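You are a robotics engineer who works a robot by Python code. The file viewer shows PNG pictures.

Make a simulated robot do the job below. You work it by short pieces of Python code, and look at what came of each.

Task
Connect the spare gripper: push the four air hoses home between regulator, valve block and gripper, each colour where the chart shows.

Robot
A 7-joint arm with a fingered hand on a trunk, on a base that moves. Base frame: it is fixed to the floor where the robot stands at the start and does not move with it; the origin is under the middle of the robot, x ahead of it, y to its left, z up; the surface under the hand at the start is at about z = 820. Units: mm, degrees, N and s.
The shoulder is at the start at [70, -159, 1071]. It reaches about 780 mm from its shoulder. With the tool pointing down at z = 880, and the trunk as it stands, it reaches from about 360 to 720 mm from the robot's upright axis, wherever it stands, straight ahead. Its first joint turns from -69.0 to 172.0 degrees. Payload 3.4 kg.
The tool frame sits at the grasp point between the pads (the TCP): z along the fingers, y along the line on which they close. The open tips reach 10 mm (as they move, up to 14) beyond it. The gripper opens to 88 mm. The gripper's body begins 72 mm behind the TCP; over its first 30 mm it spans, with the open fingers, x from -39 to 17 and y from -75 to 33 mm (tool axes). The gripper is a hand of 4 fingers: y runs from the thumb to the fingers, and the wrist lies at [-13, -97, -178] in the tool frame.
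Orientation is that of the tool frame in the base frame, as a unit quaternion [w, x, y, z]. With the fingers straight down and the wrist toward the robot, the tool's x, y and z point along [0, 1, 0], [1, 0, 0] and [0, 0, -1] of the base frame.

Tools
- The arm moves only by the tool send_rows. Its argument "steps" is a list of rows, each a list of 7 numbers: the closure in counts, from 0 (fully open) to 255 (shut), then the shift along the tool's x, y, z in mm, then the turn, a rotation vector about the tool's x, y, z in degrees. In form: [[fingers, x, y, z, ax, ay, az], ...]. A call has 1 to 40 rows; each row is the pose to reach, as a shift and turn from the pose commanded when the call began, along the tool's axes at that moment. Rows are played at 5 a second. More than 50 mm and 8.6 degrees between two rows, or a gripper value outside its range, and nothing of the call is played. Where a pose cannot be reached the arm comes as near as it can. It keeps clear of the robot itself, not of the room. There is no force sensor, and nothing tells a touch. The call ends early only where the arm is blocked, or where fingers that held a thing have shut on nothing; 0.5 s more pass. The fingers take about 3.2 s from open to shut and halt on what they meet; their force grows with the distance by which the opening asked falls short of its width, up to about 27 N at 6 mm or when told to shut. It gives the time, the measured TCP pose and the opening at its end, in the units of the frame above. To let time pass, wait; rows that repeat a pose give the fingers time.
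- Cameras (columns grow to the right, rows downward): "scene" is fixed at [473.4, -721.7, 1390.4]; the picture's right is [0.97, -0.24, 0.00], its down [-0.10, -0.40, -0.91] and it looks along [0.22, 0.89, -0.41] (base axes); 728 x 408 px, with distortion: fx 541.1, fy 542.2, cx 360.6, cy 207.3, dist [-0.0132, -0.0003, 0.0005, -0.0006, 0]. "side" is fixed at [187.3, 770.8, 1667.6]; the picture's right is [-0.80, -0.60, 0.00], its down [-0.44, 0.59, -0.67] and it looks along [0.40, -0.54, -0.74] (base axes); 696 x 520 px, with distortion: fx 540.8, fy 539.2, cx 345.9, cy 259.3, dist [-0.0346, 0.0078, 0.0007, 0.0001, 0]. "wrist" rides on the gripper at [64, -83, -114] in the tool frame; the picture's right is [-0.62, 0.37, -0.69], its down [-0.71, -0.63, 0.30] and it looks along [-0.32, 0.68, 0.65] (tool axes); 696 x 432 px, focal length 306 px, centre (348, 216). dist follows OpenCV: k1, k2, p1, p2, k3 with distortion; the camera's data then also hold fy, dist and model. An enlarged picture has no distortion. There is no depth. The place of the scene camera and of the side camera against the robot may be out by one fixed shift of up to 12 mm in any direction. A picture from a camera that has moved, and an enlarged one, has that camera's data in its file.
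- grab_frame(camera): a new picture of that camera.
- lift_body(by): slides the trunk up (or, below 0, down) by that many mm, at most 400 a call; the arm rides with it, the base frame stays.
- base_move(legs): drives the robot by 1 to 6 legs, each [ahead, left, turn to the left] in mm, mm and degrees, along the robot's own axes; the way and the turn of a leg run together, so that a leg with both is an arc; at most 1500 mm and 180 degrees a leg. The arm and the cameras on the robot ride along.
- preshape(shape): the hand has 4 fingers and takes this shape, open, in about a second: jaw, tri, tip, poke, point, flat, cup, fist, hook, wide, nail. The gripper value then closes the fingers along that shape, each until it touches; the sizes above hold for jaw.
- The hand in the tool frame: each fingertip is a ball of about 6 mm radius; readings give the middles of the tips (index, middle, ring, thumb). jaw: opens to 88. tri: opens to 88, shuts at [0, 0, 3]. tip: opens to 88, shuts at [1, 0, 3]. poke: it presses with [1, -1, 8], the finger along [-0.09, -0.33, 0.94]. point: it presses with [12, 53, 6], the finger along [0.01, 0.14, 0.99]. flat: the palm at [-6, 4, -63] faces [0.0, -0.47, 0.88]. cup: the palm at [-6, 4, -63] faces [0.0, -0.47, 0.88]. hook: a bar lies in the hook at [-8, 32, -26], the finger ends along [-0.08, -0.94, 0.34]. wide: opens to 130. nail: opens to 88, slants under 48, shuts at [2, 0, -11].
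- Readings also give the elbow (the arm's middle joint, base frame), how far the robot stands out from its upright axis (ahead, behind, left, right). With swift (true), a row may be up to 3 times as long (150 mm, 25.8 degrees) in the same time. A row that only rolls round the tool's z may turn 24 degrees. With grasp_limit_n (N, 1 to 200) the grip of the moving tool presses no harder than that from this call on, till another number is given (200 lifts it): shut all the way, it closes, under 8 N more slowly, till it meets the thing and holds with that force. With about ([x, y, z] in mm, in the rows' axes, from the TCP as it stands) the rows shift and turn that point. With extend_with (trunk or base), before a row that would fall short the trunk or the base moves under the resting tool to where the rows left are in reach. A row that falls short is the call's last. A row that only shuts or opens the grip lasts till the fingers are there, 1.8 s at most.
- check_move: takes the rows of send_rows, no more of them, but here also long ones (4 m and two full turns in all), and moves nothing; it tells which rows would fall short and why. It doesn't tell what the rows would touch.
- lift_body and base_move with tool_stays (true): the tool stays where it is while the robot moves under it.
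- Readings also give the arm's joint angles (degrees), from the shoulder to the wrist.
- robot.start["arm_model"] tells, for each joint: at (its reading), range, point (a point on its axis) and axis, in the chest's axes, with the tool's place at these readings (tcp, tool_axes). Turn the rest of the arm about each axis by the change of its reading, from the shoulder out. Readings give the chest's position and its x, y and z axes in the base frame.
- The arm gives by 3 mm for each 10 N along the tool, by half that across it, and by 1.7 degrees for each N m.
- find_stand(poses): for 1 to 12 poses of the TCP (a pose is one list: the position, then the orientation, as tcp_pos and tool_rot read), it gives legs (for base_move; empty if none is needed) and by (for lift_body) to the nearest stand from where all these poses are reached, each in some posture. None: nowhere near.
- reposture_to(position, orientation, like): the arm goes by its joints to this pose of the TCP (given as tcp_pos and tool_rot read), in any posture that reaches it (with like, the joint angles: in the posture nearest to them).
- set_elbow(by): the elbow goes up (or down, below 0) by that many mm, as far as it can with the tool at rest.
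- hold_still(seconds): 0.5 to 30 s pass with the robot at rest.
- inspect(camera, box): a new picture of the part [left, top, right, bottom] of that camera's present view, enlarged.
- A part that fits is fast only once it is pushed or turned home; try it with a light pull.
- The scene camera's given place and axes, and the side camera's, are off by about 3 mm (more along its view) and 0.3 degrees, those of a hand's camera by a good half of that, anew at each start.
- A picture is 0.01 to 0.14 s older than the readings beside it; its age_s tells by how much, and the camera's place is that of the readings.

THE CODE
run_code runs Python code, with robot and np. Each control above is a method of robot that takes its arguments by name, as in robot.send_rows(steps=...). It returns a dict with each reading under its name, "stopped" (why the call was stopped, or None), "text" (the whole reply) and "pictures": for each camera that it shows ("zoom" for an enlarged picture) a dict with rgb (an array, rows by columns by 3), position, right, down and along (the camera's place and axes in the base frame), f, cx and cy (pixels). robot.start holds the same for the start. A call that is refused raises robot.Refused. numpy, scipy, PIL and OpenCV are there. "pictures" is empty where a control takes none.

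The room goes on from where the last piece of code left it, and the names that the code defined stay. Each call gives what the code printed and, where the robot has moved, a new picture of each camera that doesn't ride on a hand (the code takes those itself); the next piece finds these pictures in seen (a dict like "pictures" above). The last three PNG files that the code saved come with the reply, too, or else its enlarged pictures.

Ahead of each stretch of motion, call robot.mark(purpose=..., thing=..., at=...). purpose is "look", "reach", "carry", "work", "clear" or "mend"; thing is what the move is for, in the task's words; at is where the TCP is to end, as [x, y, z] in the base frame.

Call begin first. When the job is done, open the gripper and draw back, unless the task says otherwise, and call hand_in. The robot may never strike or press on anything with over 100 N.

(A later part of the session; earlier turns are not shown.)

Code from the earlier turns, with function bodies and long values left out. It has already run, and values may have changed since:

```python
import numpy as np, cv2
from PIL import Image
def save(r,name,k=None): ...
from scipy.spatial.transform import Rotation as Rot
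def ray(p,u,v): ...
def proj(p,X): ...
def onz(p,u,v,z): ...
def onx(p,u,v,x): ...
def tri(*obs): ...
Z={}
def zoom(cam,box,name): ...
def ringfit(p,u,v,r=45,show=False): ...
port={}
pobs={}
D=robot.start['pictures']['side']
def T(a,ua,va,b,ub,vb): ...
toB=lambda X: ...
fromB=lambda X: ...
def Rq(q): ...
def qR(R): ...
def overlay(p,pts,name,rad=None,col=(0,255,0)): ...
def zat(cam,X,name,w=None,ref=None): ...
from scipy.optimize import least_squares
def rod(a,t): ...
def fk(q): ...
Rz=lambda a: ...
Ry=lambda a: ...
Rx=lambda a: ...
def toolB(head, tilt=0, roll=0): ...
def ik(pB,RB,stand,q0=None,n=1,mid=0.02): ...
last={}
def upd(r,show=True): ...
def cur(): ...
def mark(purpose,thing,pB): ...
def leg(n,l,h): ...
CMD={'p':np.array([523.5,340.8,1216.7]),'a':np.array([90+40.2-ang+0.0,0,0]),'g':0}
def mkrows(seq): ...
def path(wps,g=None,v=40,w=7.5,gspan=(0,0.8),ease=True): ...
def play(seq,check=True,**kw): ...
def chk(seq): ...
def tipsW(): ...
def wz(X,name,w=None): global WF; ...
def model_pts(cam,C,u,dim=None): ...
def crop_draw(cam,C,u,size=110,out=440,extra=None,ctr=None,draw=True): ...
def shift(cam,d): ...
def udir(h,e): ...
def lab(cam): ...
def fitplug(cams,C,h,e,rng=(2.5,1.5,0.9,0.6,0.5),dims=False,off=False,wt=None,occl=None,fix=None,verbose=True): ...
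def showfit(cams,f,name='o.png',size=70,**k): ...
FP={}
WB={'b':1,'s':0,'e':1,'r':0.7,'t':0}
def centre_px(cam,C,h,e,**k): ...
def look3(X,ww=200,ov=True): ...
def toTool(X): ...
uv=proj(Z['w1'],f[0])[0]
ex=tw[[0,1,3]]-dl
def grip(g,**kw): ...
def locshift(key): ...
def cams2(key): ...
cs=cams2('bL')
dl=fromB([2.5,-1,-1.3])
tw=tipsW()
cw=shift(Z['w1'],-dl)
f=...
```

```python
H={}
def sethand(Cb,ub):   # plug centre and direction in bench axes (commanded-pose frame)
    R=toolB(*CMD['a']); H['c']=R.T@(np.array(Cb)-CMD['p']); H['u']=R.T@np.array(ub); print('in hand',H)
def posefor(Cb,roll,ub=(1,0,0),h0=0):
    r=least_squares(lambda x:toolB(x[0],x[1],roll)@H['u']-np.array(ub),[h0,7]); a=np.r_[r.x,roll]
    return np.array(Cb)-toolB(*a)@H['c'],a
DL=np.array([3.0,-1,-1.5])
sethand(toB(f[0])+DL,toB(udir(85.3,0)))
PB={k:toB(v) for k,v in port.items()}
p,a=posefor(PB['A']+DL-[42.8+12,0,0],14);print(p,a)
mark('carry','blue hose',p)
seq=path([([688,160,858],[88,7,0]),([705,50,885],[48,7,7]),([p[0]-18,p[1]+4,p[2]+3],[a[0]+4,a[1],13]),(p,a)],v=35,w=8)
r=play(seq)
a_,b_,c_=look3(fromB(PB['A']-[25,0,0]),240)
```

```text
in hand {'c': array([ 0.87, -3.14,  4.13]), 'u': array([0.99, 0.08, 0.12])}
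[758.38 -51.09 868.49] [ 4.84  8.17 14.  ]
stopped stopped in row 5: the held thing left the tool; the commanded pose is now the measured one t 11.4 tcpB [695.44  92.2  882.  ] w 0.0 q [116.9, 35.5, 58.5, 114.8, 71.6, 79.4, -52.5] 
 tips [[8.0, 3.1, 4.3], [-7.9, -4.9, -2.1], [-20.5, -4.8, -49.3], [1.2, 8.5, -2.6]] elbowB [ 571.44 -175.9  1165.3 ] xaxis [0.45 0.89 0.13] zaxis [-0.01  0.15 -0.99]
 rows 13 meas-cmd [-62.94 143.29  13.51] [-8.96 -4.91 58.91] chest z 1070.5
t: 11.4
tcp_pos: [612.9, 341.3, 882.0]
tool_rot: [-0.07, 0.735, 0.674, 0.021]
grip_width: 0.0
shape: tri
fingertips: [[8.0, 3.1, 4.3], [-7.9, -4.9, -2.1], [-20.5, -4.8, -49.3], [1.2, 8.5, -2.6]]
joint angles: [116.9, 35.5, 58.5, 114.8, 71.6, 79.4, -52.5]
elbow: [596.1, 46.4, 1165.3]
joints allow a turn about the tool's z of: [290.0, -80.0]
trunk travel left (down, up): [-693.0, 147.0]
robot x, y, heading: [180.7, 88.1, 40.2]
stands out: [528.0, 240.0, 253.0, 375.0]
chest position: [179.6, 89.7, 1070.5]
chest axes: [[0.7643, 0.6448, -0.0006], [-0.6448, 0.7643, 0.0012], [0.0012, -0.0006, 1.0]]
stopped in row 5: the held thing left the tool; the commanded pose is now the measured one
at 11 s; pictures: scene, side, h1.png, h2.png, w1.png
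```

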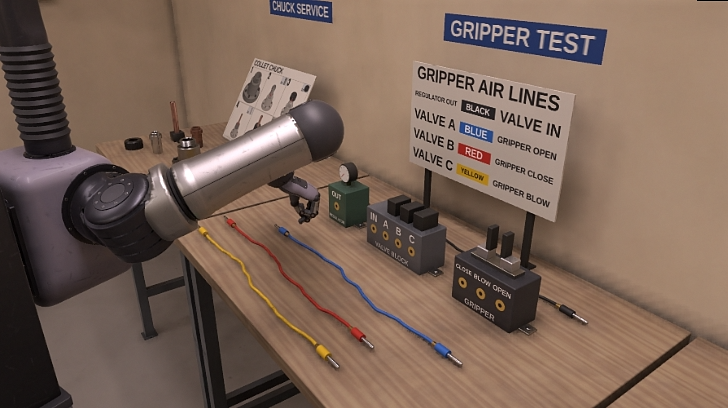

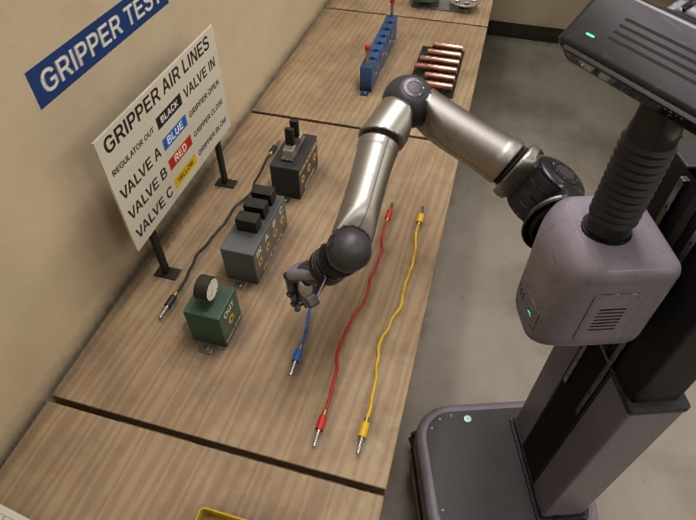

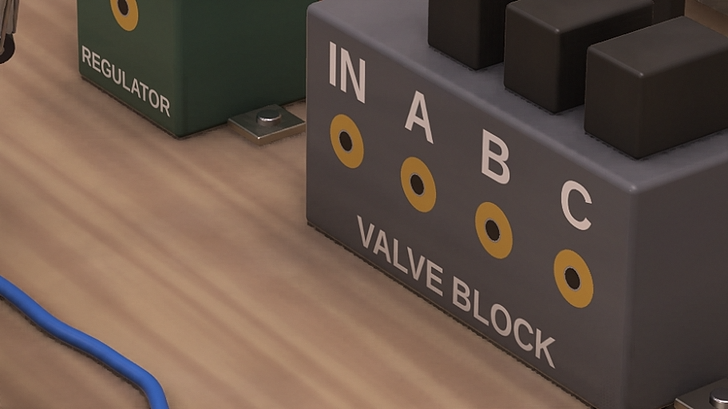

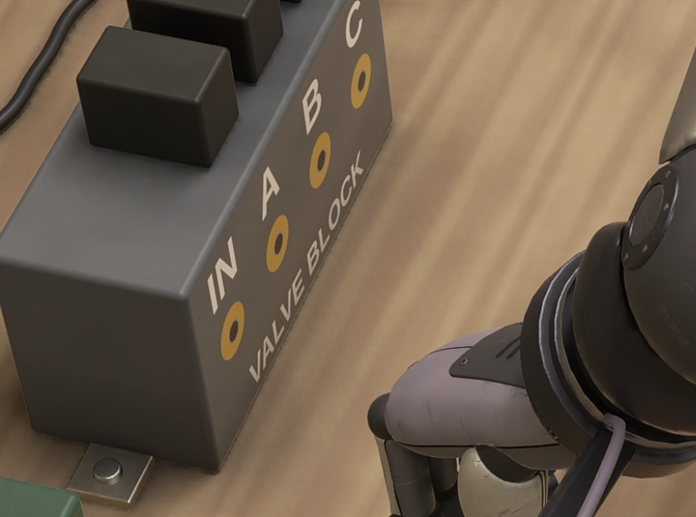

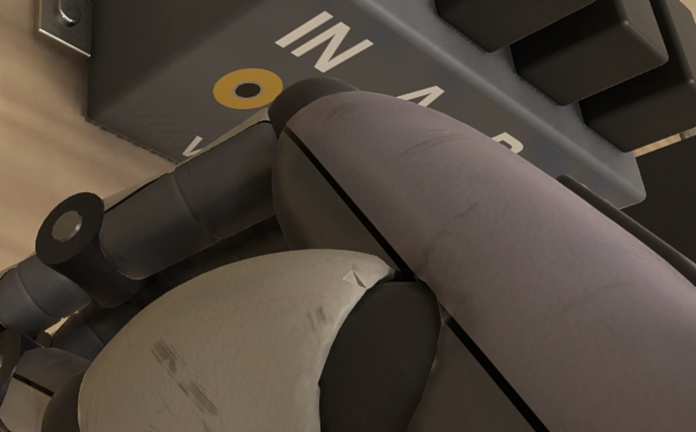

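```python
def sync():
    pB,RB=cur(); r=least_squares(lambda x:Rot.from_matrix(toolB(*x)@RB.T).as_rotvec(),[np.degrees(np.arctan2(RB[1,0],RB[0,0])),5,0])
    CMD.update(p=pB,a=r.x); print(CMD)
sync()
zat('scene',FP['bL'],'h1');zat('side',FP['bL'],'h2')
cs=cams2('bL')
X=onz(D,297,354,829.5);print(toB(X),toB(onz(D,292,373,829.5)))
f=fitplug([cs[1]],X,97,0,wt=WB,fix=[2,4],rng=(4,2.5,1.5,.8,.5))
f=fitplug(cs,*f,wt=WB,fix=[4],rng=(1.5,.8,.5))
showfit(cs,f,out=600)
```

```text
{'p': array([695.44,  92.2 , 882.  ]), 'a': array([63.75,  7.22,  4.28]), 'g': np.float64(255.0)}
[681.93 160.56 829.5 ] [677.87 200.02 829.5 ]
fit C [679.78 163.99 829.5 ] h,e [91.3  0. ] dims  off  med 0.001
fit C [679.76 164.03 829.53] h,e [91.24  0.  ] dims  off  med 0.004
at 11 s; pictures: h1.png, h2.png, o.png
```

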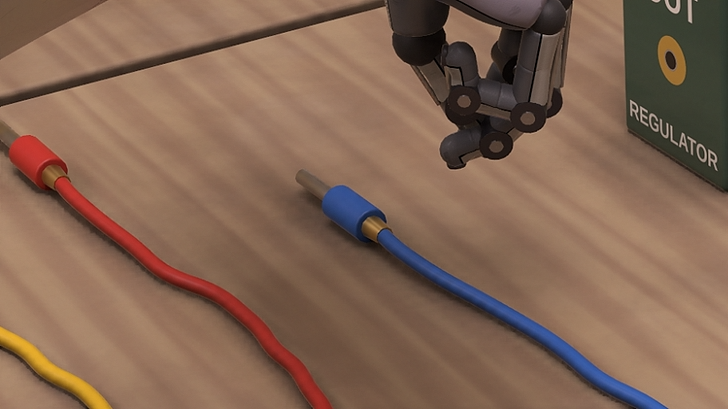

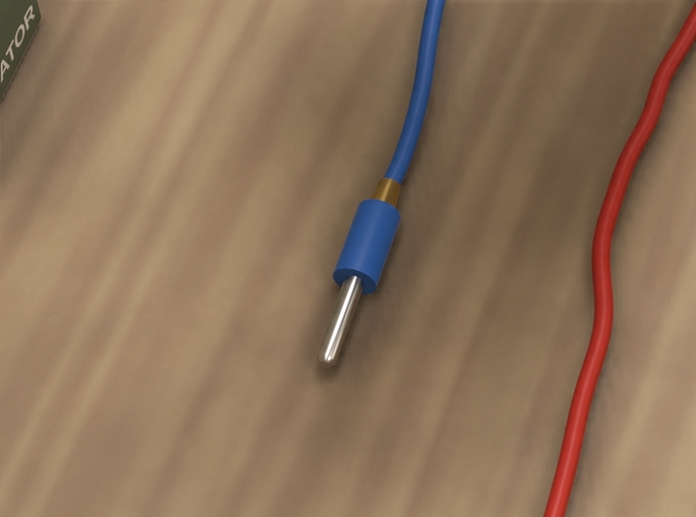

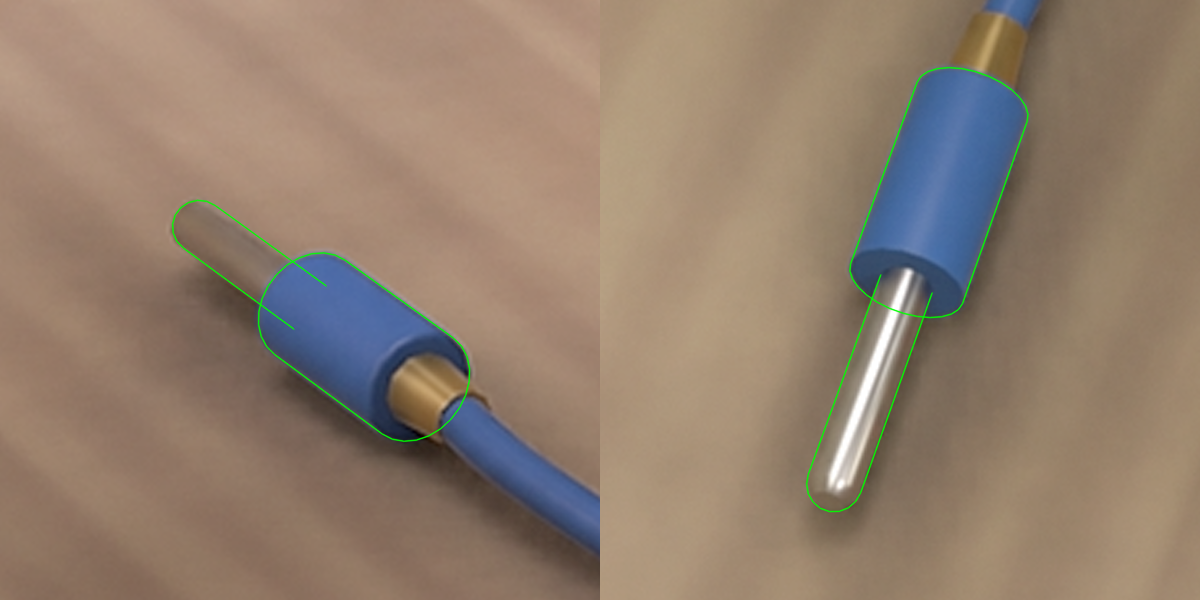

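```python
p=np.array([682.8,161.6,828.8]);a=[91.2,5,0]
mark('mend','blue hose',p)
seq=path([(p+[0,-6,30],[88,5,0]),(p+[0,0,12],a),(p,a)],g=178,v=20,w=7,gspan=(0,0.05))
r=play(seq)
look3(FP['bL']);cs=cams2('bL');fb=f
Image.fromarray(np.hstack([crop_draw(c,f[0],udir(f[1],0),80,640,ctr=f[0],draw=False) for c in cs])).save('o.png')
```

```text
stopped None t 13.3 tcpB [684.76 162.32 830.3 ] w 27.2 q [110.5, 25.7, 55.2, 111.5, 57.7, 65.8, -63.9] 
 tips [[6.2, 19.1, 2.4], [-7.0, 19.5, 2.5], [-20.9, -5.7, -47.0], [-0.3, -19.8, 2.2]] elbowB [ 584.46 -126.1  1146.3 ] xaxis [-0.03  1.    0.08] zaxis [-0.    0.08 -1.  ]
 rows 7 meas-cmd [1.96 0.72 1.5 ] [-0.13 -0.08  0.27] chest z 1070.5
at 13 s; pictures: scene, side, h2.png, w1.png, o.png
```

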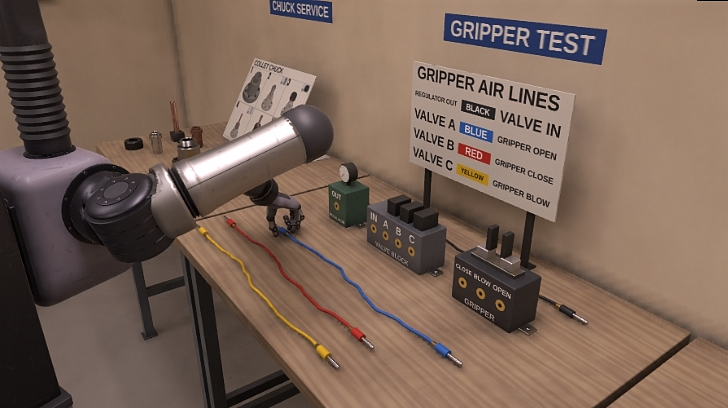

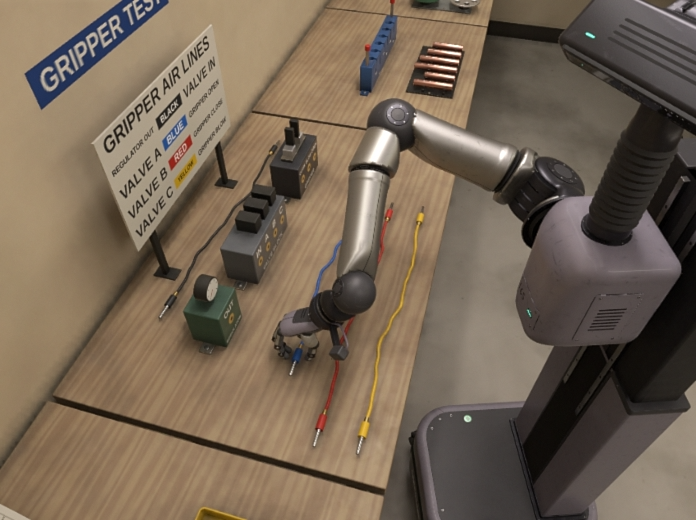

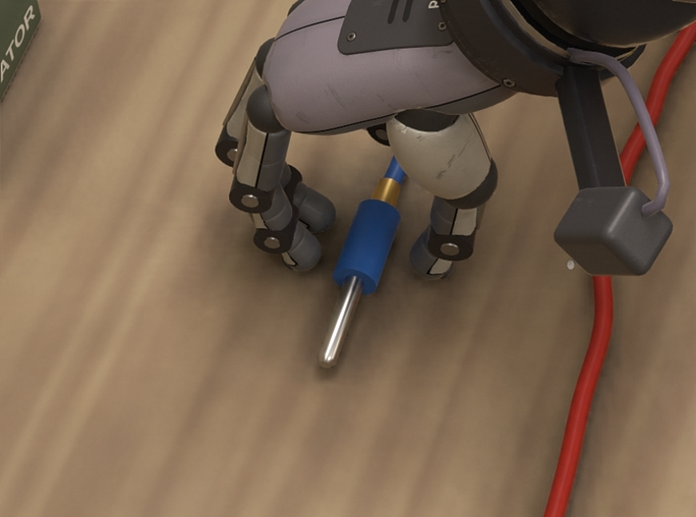

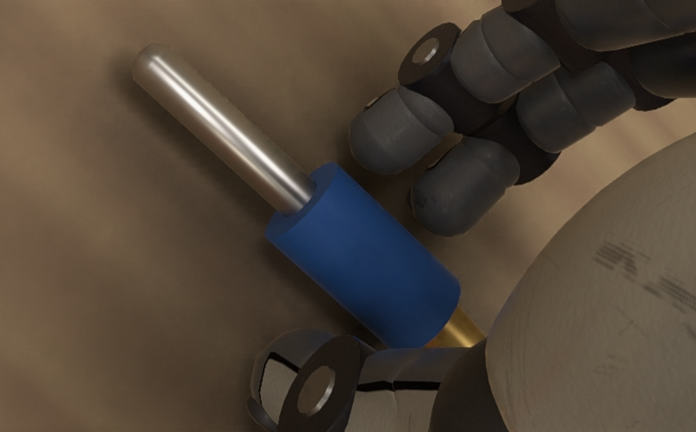

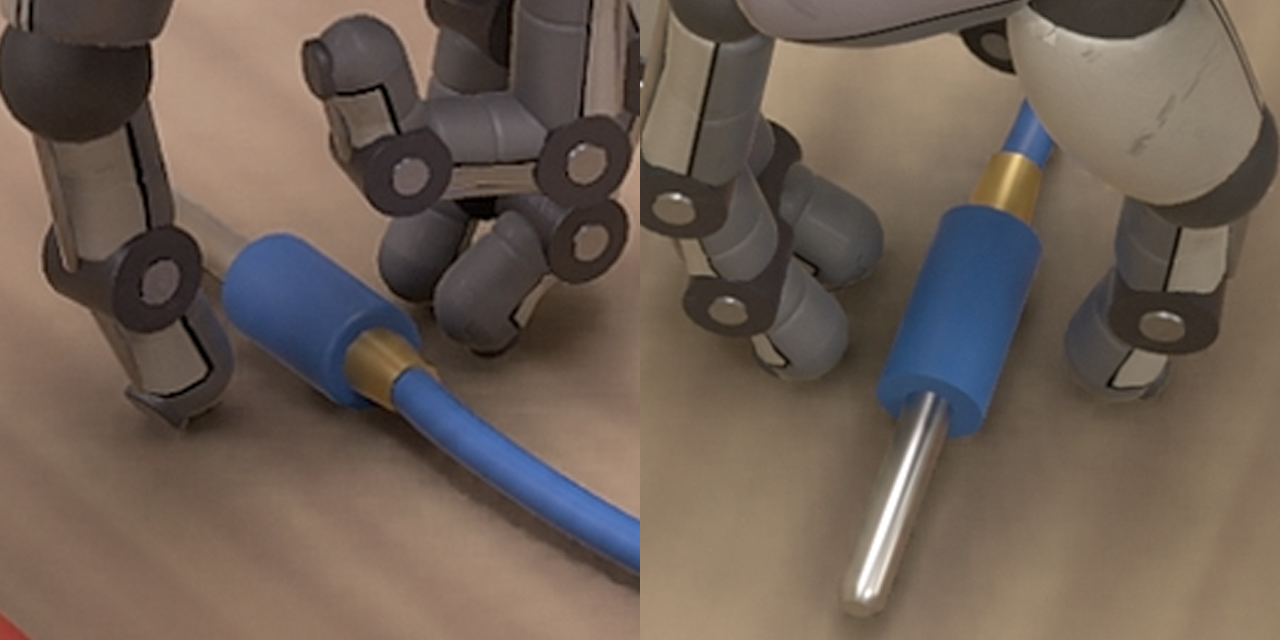

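```python
r=grip(255,grasp_limit_n=8)
def gl(X,key='bL'):
    look3(X);cs=cams2(key)
    Image.fromarray(np.hstack([crop_draw(c,X,udir(90,0),70,640,ctr=X,draw=False) for c in cs])).save('o.png');return cs
cs=gl(f[0])
```

```text
stopped None t 15.1 tcpB [684.43 162.03 830.4 ] w 7.9 q [110.5, 25.8, 55.2, 111.6, 57.6, 65.8, -63.9] 
 tips [[7.5, 8.8, 4.8], [-7.2, 9.6, 3.3], [-21.3, -6.2, -50.7], [-0.2, -12.1, 2.9]] elbowB [ 589.02 -124.89 1148.1 ] xaxis [-0.03  1.    0.09] zaxis [-0.    0.09 -1.  ]
 rows 1 meas-cmd [1.63 0.43 1.6 ] [ 0.03 -0.11  0.27] chest z 1070.5
at 15 s; pictures: scene, side, h2.png, w1.png, o.png
```

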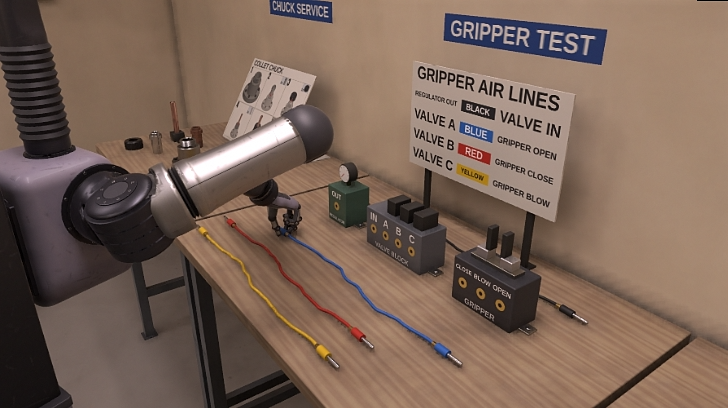

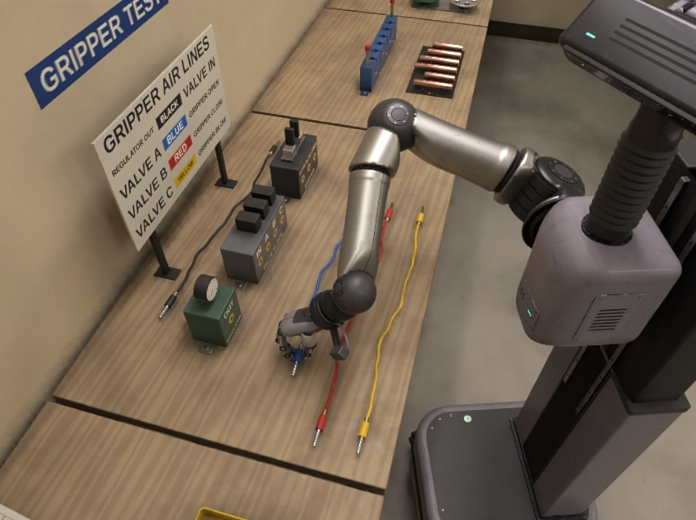

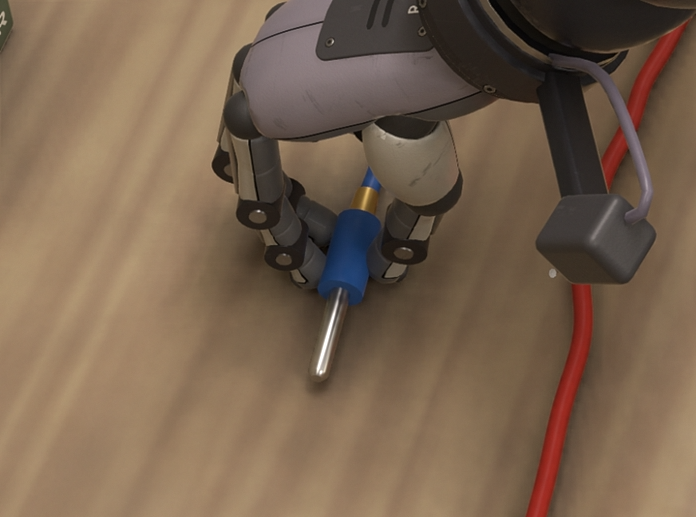

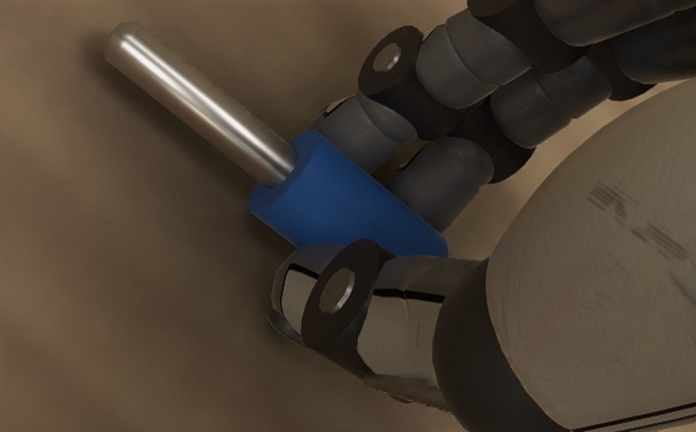

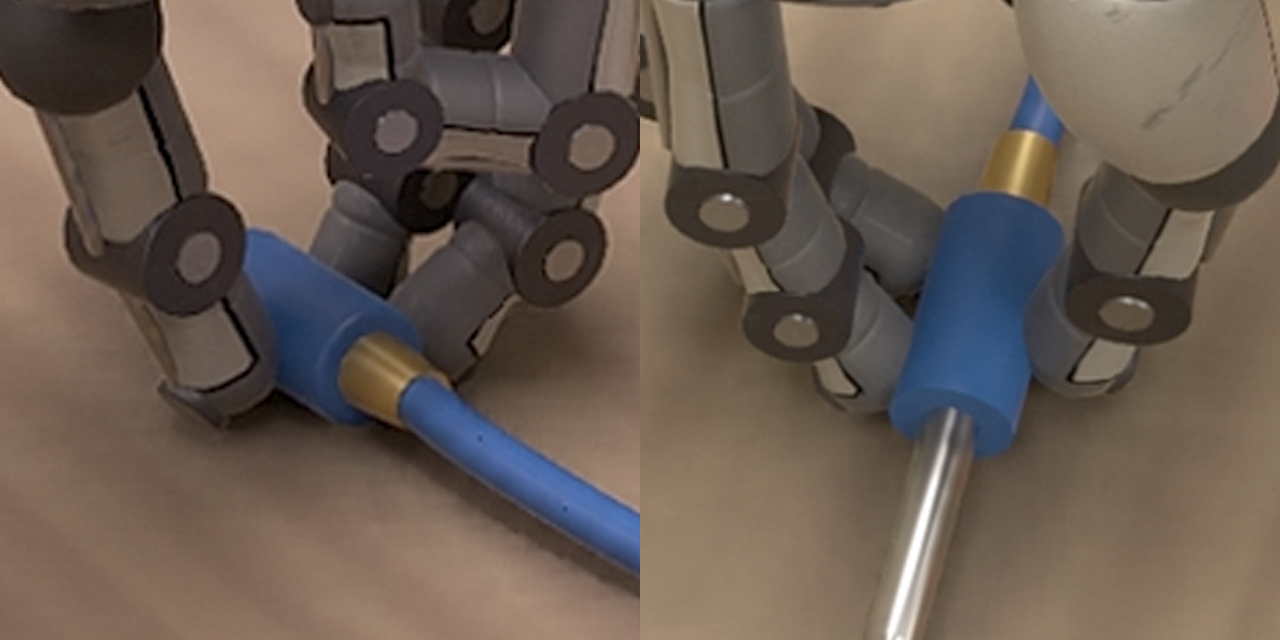

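```python
mark('carry','blue hose',[758,-48,868])
seq=path([(CMD['p']+[0,-4,28],CMD['a'])],v=9)
r=play(seq)
cs=gl(f[0]+[0,0,28])
```

```text
stopped None t 16.7 tcpB [683.85 158.92 856.7 ] w 8.7 q [113.2, 28.0, 57.4, 113.1, 61.1, 67.5, -67.0] 
 tips [[7.6, 7.6, 4.3], [-7.3, 10.5, 3.2], [-20.5, -3.9, -54.2], [0.5, -12.3, 1.2]] elbowB [ 581.07 -137.12 1160.3 ] xaxis [-0.02  1.    0.09] zaxis [-0.    0.09 -1.  ]
 rows 5 meas-cmd [ 1.05  1.32 -0.1 ] [-0.04 -0.01  0.18] chest z 1070.8
at 17 s; pictures: scene, side, h2.png, w1.png, o.png
```

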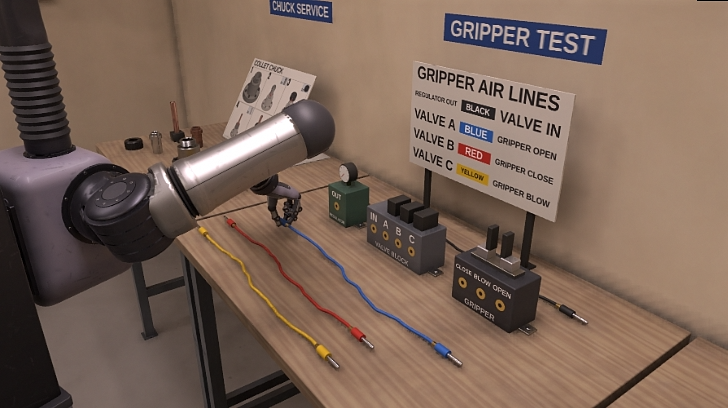

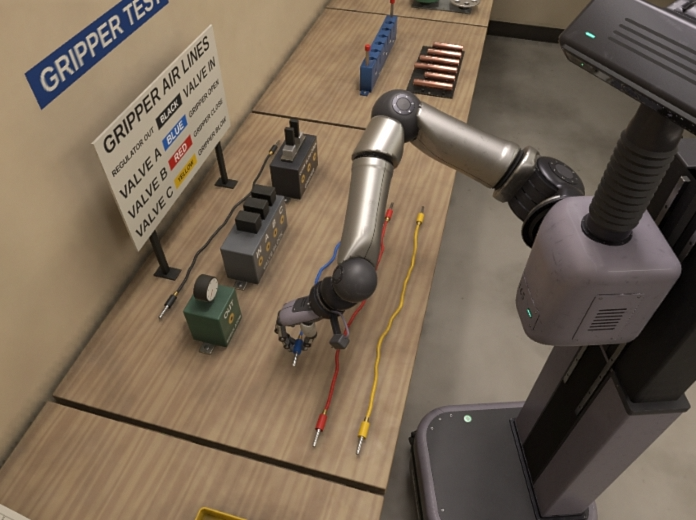

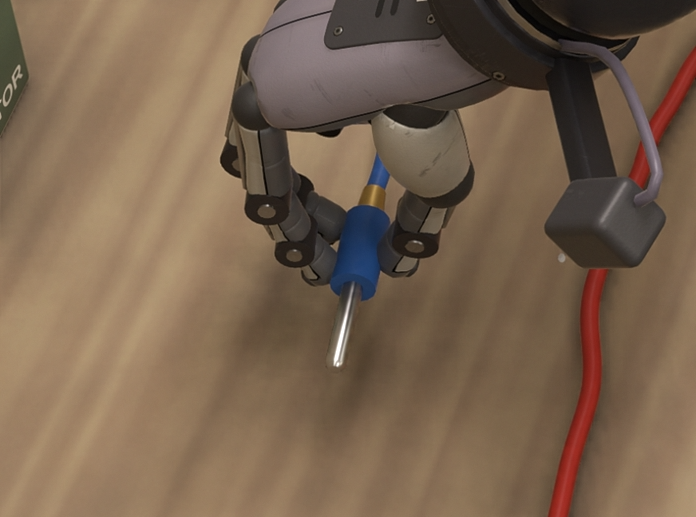

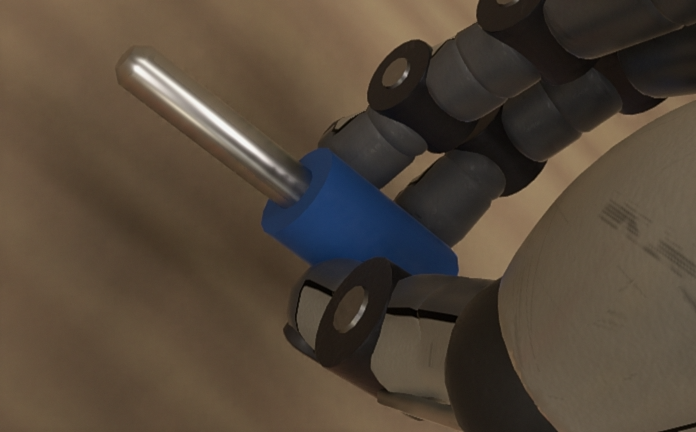

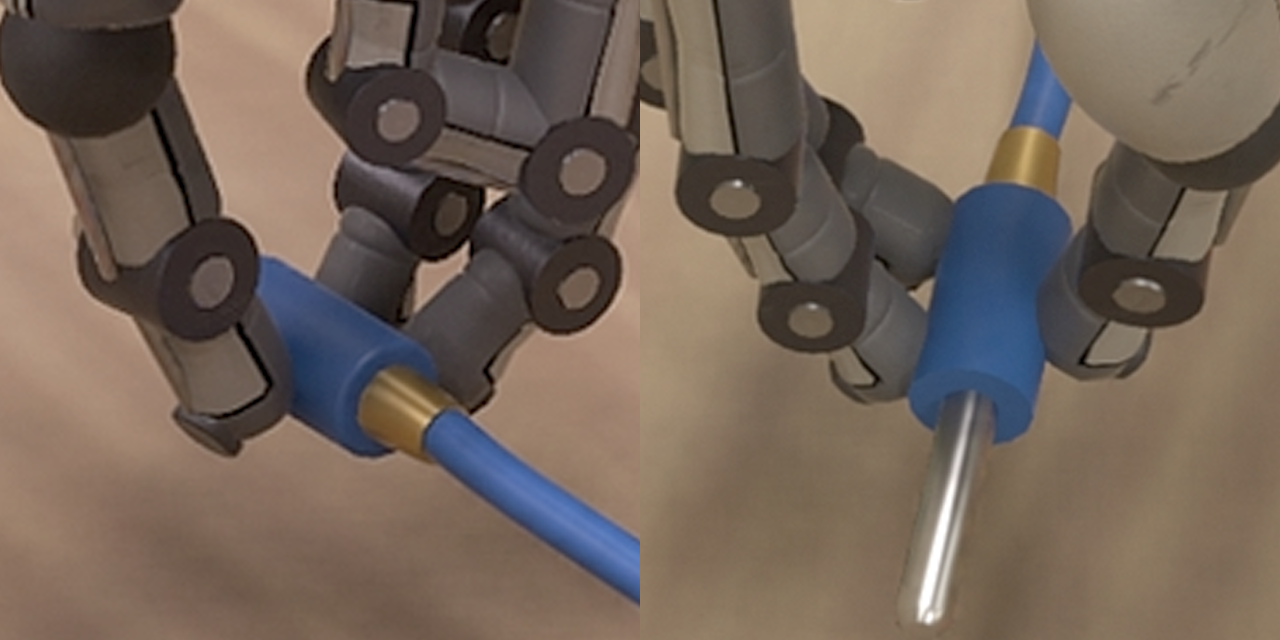

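```python
CMD['p']=CMD['p']+[1.3,0.9,0.2]
DL=np.array([3.2,-1,-2.2])
def occ(r=7): return [(t-fromB(DL),r) for t in tipsW()[[0,1,3]]]
f=fitplug(cs,f[0]+[0,0,27]+fromB([0,-4,0]),98,0,wt=WB,occl=occ(),rng=(2,1.2,.8,.5,.4))
showfit(cs+[shift(Z['w1'],-fromB(DL))],f)
sethand(toB(f[0])+DL,toB(udir(f[1],f[2])))
print(posefor(PB['A']+DL-[42.8+12,0,0],14))
```

```text
fit C [677.67 160.67 855.01] h,e [98.95  3.12] dims  off  med 0.0
in hand {'c': array([ 0.86, -3.21,  4.28]), 'u': array([ 0.99, -0.13,  0.03])}
(array([758.26, -50.97, 868.08]), array([-7.97, -0.09, 14.  ]))
at 17 s; pictures: o.png
```

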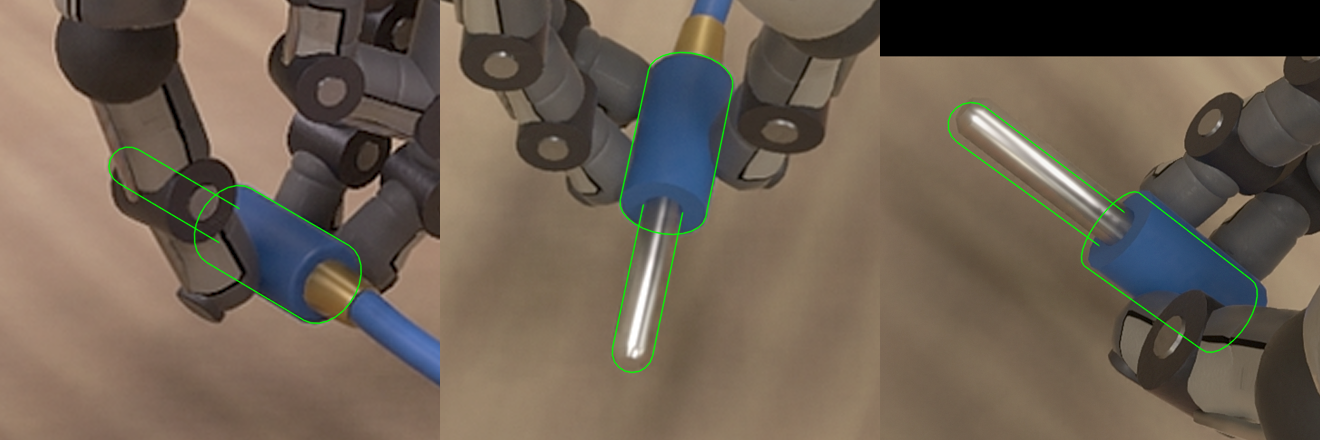

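```python
p,a=posefor(PB['A']+DL-[42.8+12,0,0],14)
mark('carry','blue hose',p)
seq=path([([700,55,880],[45,3,7]),([p[0]-18,p[1]+4,p[2]+2],[a[0]+5,a[1],13]),(p,a)],v=30,w=8)
r=play(seq)
def portlook(k,back=30,ww=200):
    X=fromB(PB[k]-[back,0,0]); zat('scene',X,'h1');zat('side',X,'h2')
    wz(np.array(last['tcp_pos'])+Rq(last['tool_rot'])@[20,0,3],'w1',ww)
    cs=cams2(k)
    Image.fromarray(np.hstack([crop_draw(c,X,udir(0,0),100,640,ctr=X,draw=False) for c in cs])).save('o.png');return cs
cs=portlook('A')
```

```text
stopped None t 20.2 tcpB [757.32 -51.61 867.7 ] w 9.3 q [113.5, 44.3, 55.0, 88.6, 97.5, 93.7, -25.9] 
 tips [[6.8, 8.0, 3.6], [-7.3, 10.5, 3.2], [-20.5, -3.9, -54.2], [0.5, -12.3, 1.2]] elbowB [ 568.37 -213.07 1143.6 ] xaxis [ 0.99 -0.14 -0.  ] zaxis [ 0.03  0.24 -0.97]
 rows 15 meas-cmd [-0.94 -0.64 -0.38] [ 0.12 -0.08  0.17] chest z 1070.1
at 20 s; pictures: scene, side, h2.png, w1.png, o.png
```

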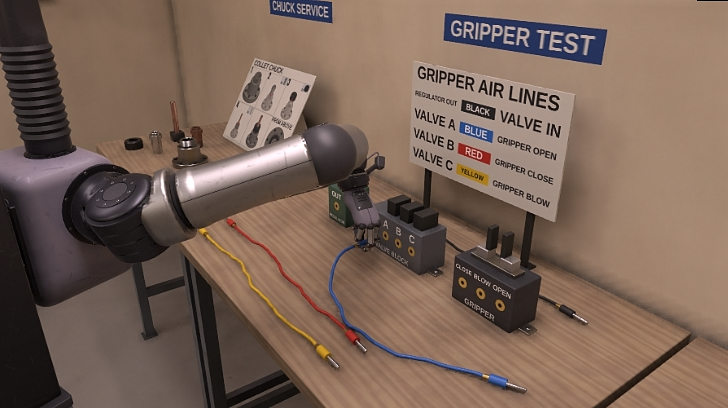

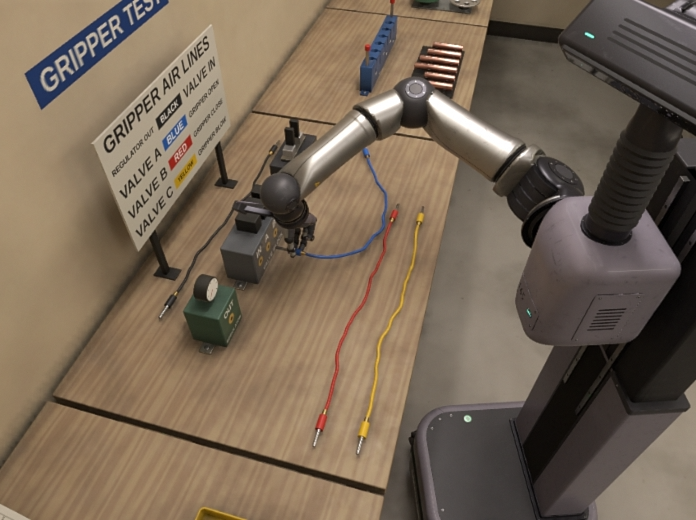

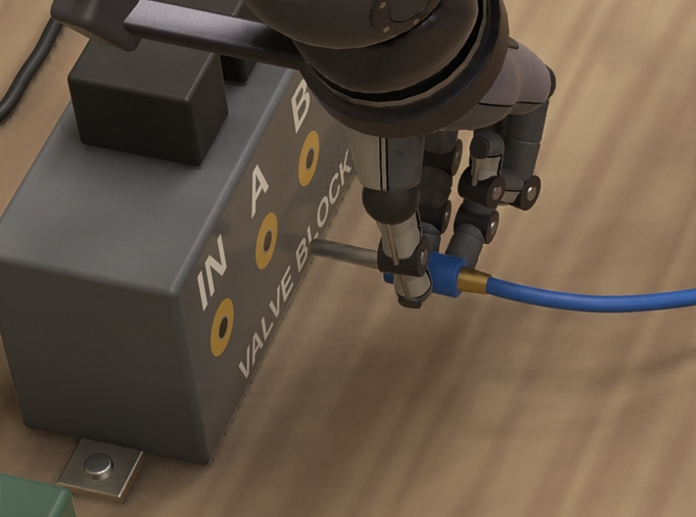

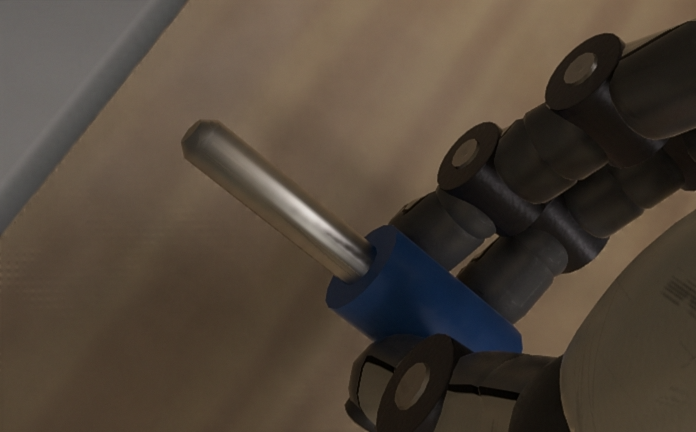

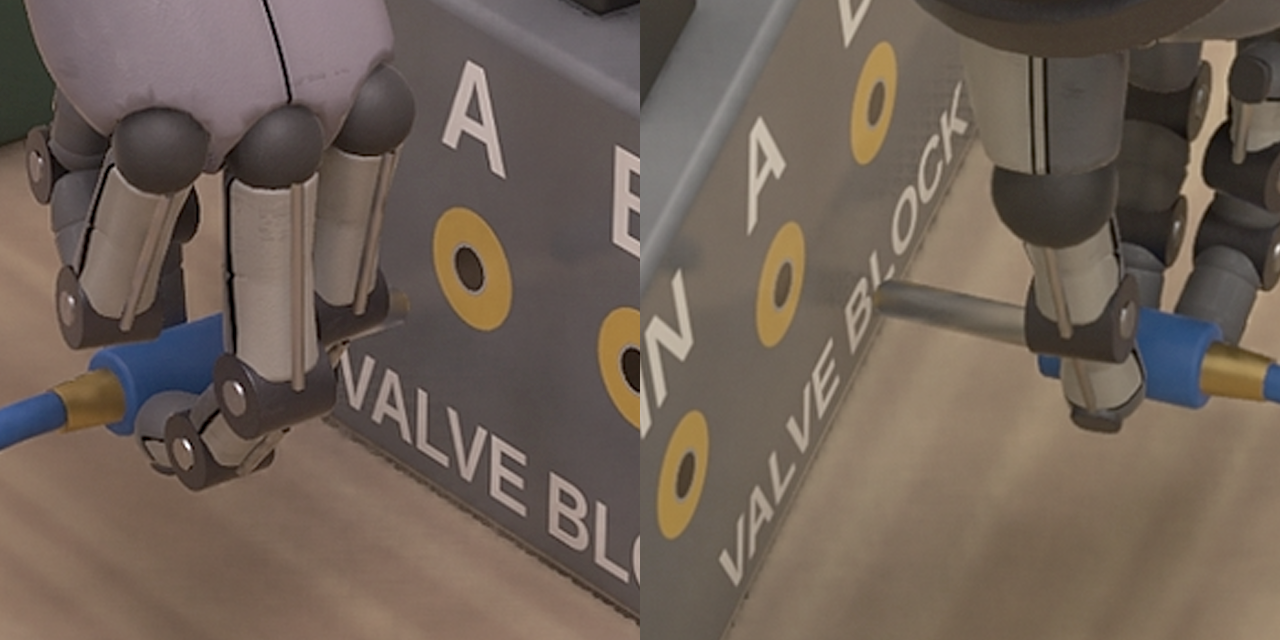

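```python
def uncrop(cam,X,u,v,size=100,out=640):
    cu,cv_=proj(cam,X)[0]; sc=cam['f']/((X-cam['position'])@cam['along']); k=out/(size*sc)
    return (cam,(u%out-out/2)/k+cu,(v-out/2)/k+cv_)
def pick2(cs,X,a,b,size=100): 
    P_,e=tri(uncrop(cs[0],X,*a,size),uncrop(cs[1],X,*b,size)); return toB(P_),e
X=fromB(PB['A']-[30,0,0])
t_,e1=pick2(cs,X,(393,306),(893,302)); r_,e2=pick2(cs,X,(62,412),(1266,379))
print(t_-PB['A'],e1,r_-PB['A'],e2,np.linalg.norm(t_-r_))
def he(u): return np.degrees(np.arctan2(u[1],u[0])),np.degrees(np.arcsin(u[2]))
u=(t_-r_)/np.linalg.norm(t_-r_);f=(fromB(t_-39.6*u),*he(u));print(he(u))
def showport(cs,f,k,name='o.png'):
    ex=np.vstack([fromB(PB[k]),f[0]-22.7*udir(f[1],f[2])])
    Image.fromarray(np.hstack([crop_draw(c,f[0],udir(f[1],f[2]),90,700,extra=ex) for c in cs])).save(name)
    print('tip-port',toB(f[0]+42.8*udir(f[1],f[2]))-PB[k],'ctr-port',toB(f[0])-PB[k],'h,e',f[1],f[2])
showport(cs,f,'A')
showfit([shift(Z['w1'],-fromB(DL))],f,'o2.png',out=600)
```

```text
[-17.65  -1.96  -0.82] [0.51, 0.51] [-79.86  -0.89  -0.33] [0.04, 0.04] 62.2253099183677
(np.float64(-0.9829059700385124), np.float64(-0.45422446297978636))
tip-port [-14.45  -2.01  -0.85] ctr-port [-57.24  -1.28  -0.51] h,e -0.9829059700385124 -0.45422446297978636
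at 20 s; pictures: o.png, o2.png
```

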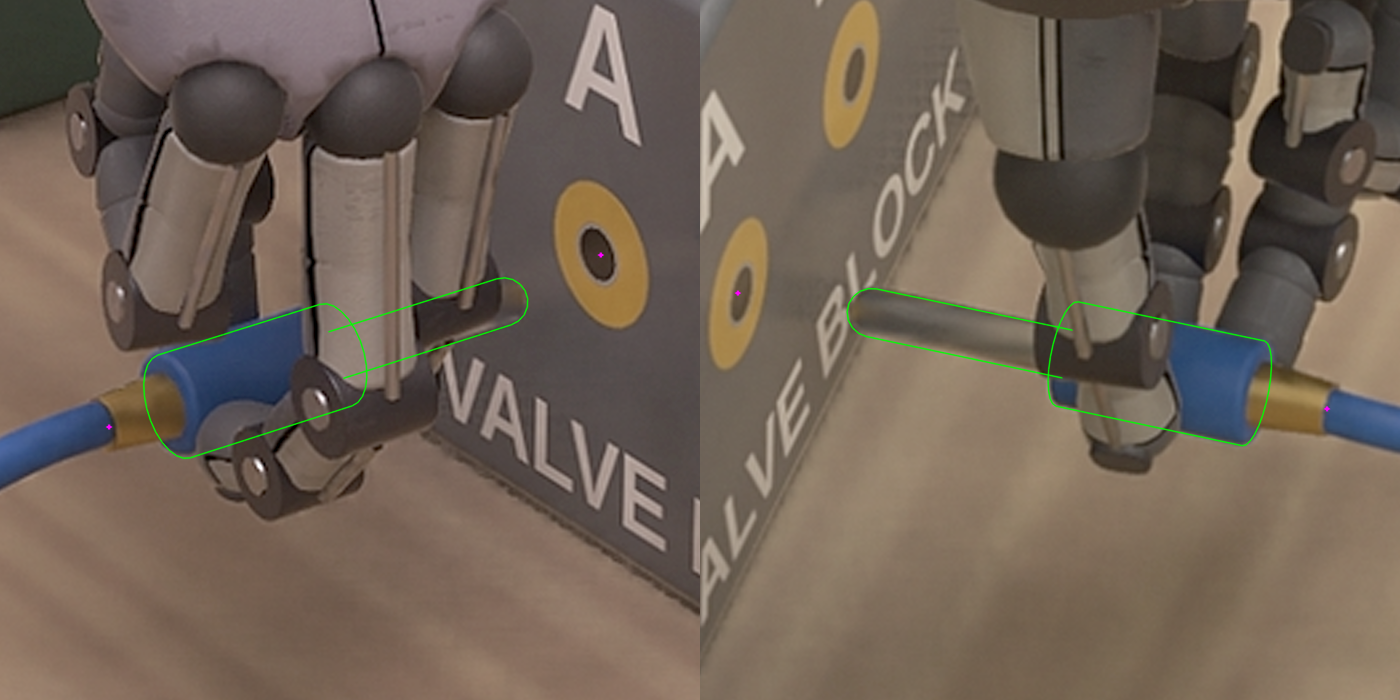

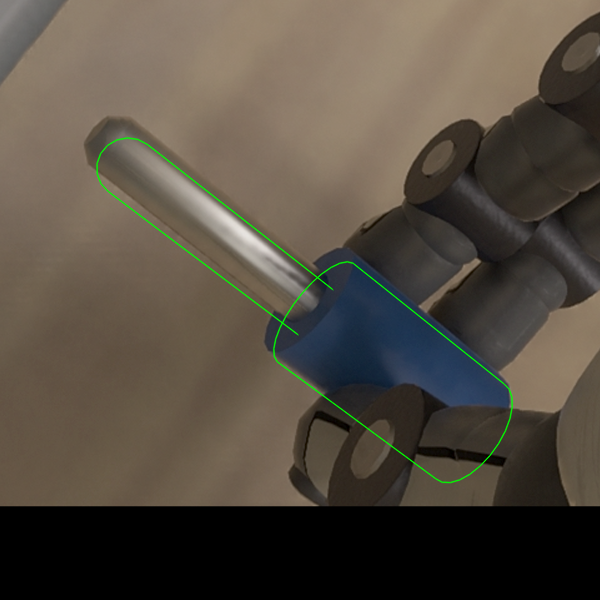

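```python
def aligned(f,k,depth,roll=None):
    sethand(toB(f[0])+DL,toB(udir(f[1],f[2])))
    return posefor(PB[k]+DL-[42.8-depth,0,0],CMD['a'][2] if roll is None else roll)
p,a=aligned(f,'A',8);print(p,a)
mark('work','blue hose',p+[22,0,0])
seq=path([(p-[14,0,0],a),(p,a)],v=5)
r=play(seq)
cs=portlook('A')
```

```text
in hand {'c': array([-1.38, -1.53,  4.39]), 'u': array([ 0.99, -0.12,  0.04])}
[780.72 -49.66 868.6 ] [-6.88  0.38 14.  ]
stopped None t 21.9 tcpB [780.28 -48.74 867.4 ] w 9.3 q [111.8, 41.3, 55.2, 81.8, 97.4, 93.1, -30.0] 
 tips [[6.8, 8.0, 3.6], [-7.3, 10.5, 3.2], [-20.5, -3.9, -54.2], [0.5, -12.3, 1.2]] elbowB [ 573.73 -197.34 1138.6 ] xaxis [ 0.99 -0.13  0.  ] zaxis [ 0.03  0.24 -0.97]
 rows 7 meas-cmd [-0.44  0.92 -1.2 ] [-0.01  0.12 -0.27] chest z 1070.1
at 22 s; pictures: scene, side, h2.png, w1.png, o.png
```

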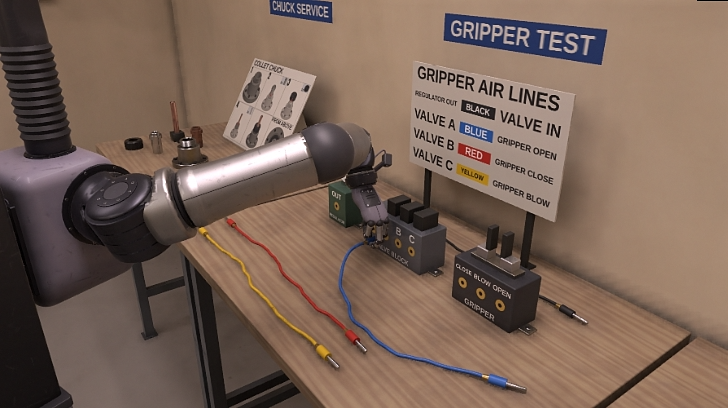

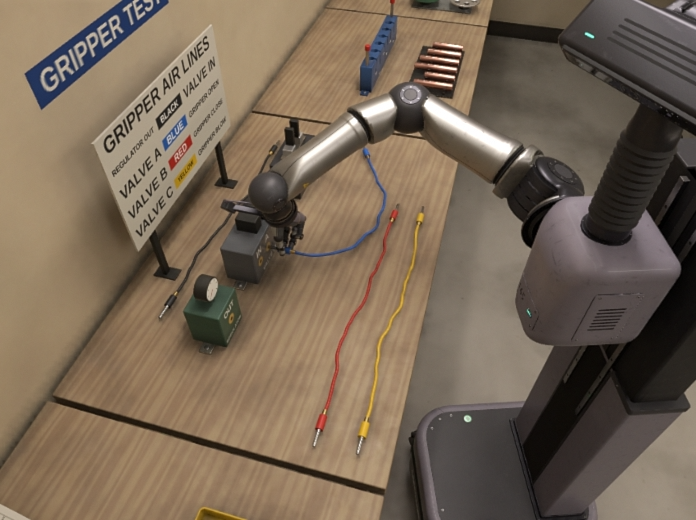

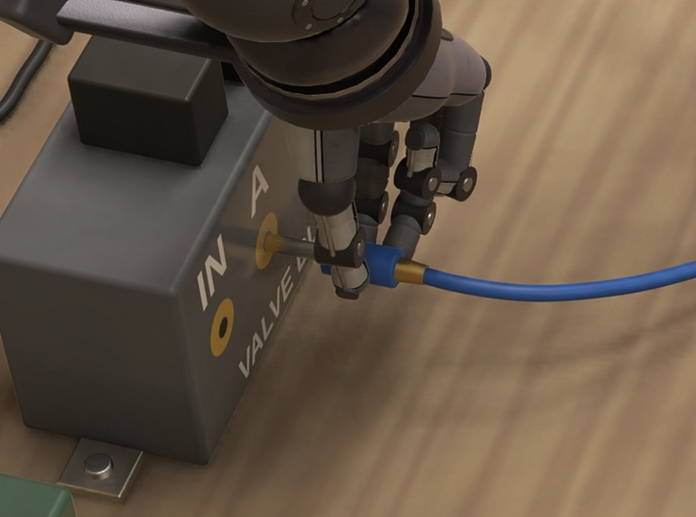

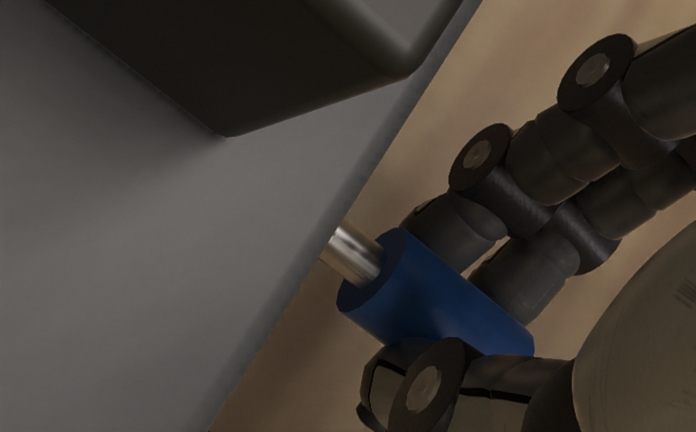

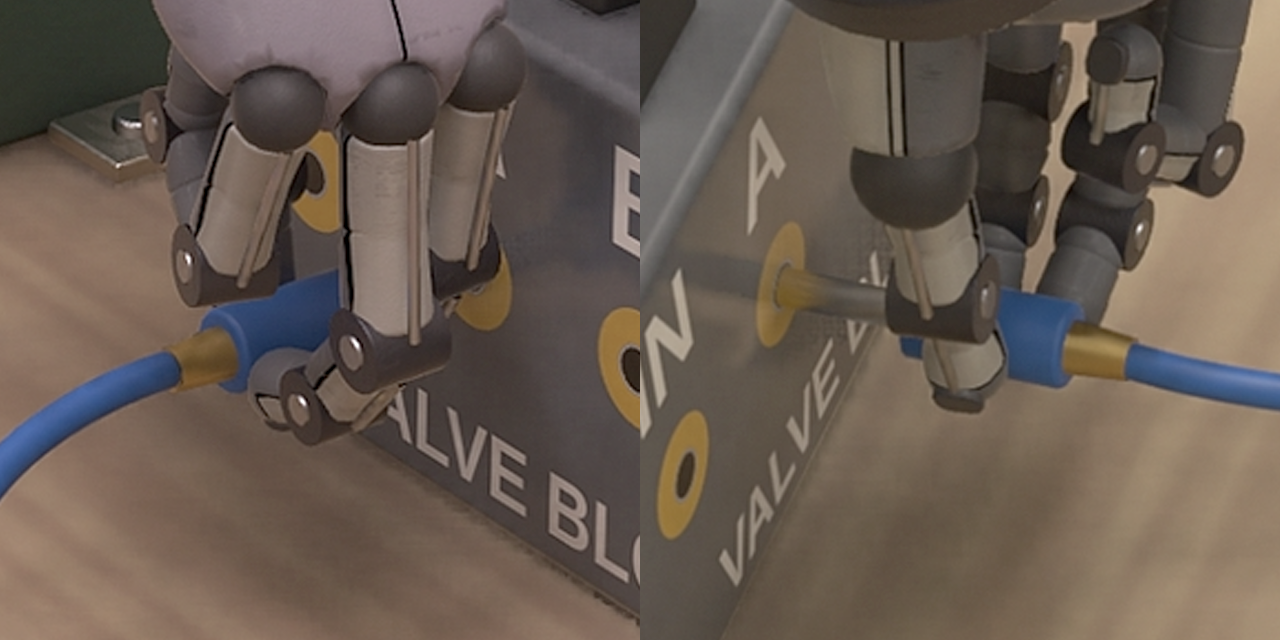

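```python
X=fromB(PB['A']-[30,0,0]);print(pick2(cs,X,(173,367),(1131,361))[0]-PB['A'])
seq=path([(p+[21,0,0],a)],v=5)
r=play(seq)
cs=portlook('A')
```

```text
[-58.1    0.82  -0.26]
stopped None t 23.7 tcpB [797.1  -52.16 869.7 ] w 8.5 q [110.0, 38.9, 55.5, 75.2, 98.1, 92.9, -34.3] 
 tips [[6.8, 8.0, 3.6], [-7.3, 10.5, 3.2], [-20.5, -3.9, -54.2], [-2.7, -12.2, 1.9]] elbowB [ 578.82 -190.96 1133.6 ] xaxis [ 0.99 -0.12  0.  ] zaxis [ 0.03  0.24 -0.97]
 rows 6 meas-cmd [-4.62 -2.5   1.1 ] [ 0.28  0.27 -0.12] chest z 1070.5
t: 23.7
tcp_pos: [760.5, 244.4, 869.7]
tool_rot: [-0.123, 0.984, 0.125, -0.015]
grip_width: 8.5
shape: tri
fingertips: [[6.8, 8.0, 3.6], [-7.3, 10.5, 3.2], [-20.5, -3.9, -54.2], [-2.7, -12.2, 1.9]]
joint angles: [110.0, 38.9, 55.5, 75.2, 98.1, 92.9, -34.3]
elbow: [608.5, 35.1, 1133.6]
joints allow a turn about the tool's z of: [70.0, -120.0]
trunk travel left (down, up): [-693.0, 147.0]
robot x, y, heading: [180.5, 88.1, 40.1]
stands out: [653.0, 240.0, 253.0, 392.0]
chest position: [178.9, 88.3, 1070.5]
chest axes: [[0.7644, 0.6448, 0.0011], [-0.6448, 0.7644, 0.0008], [-0.0003, -0.0013, 1.0]]
at 24 s; pictures: scene, side, h2.png, w1.png, o.png
```

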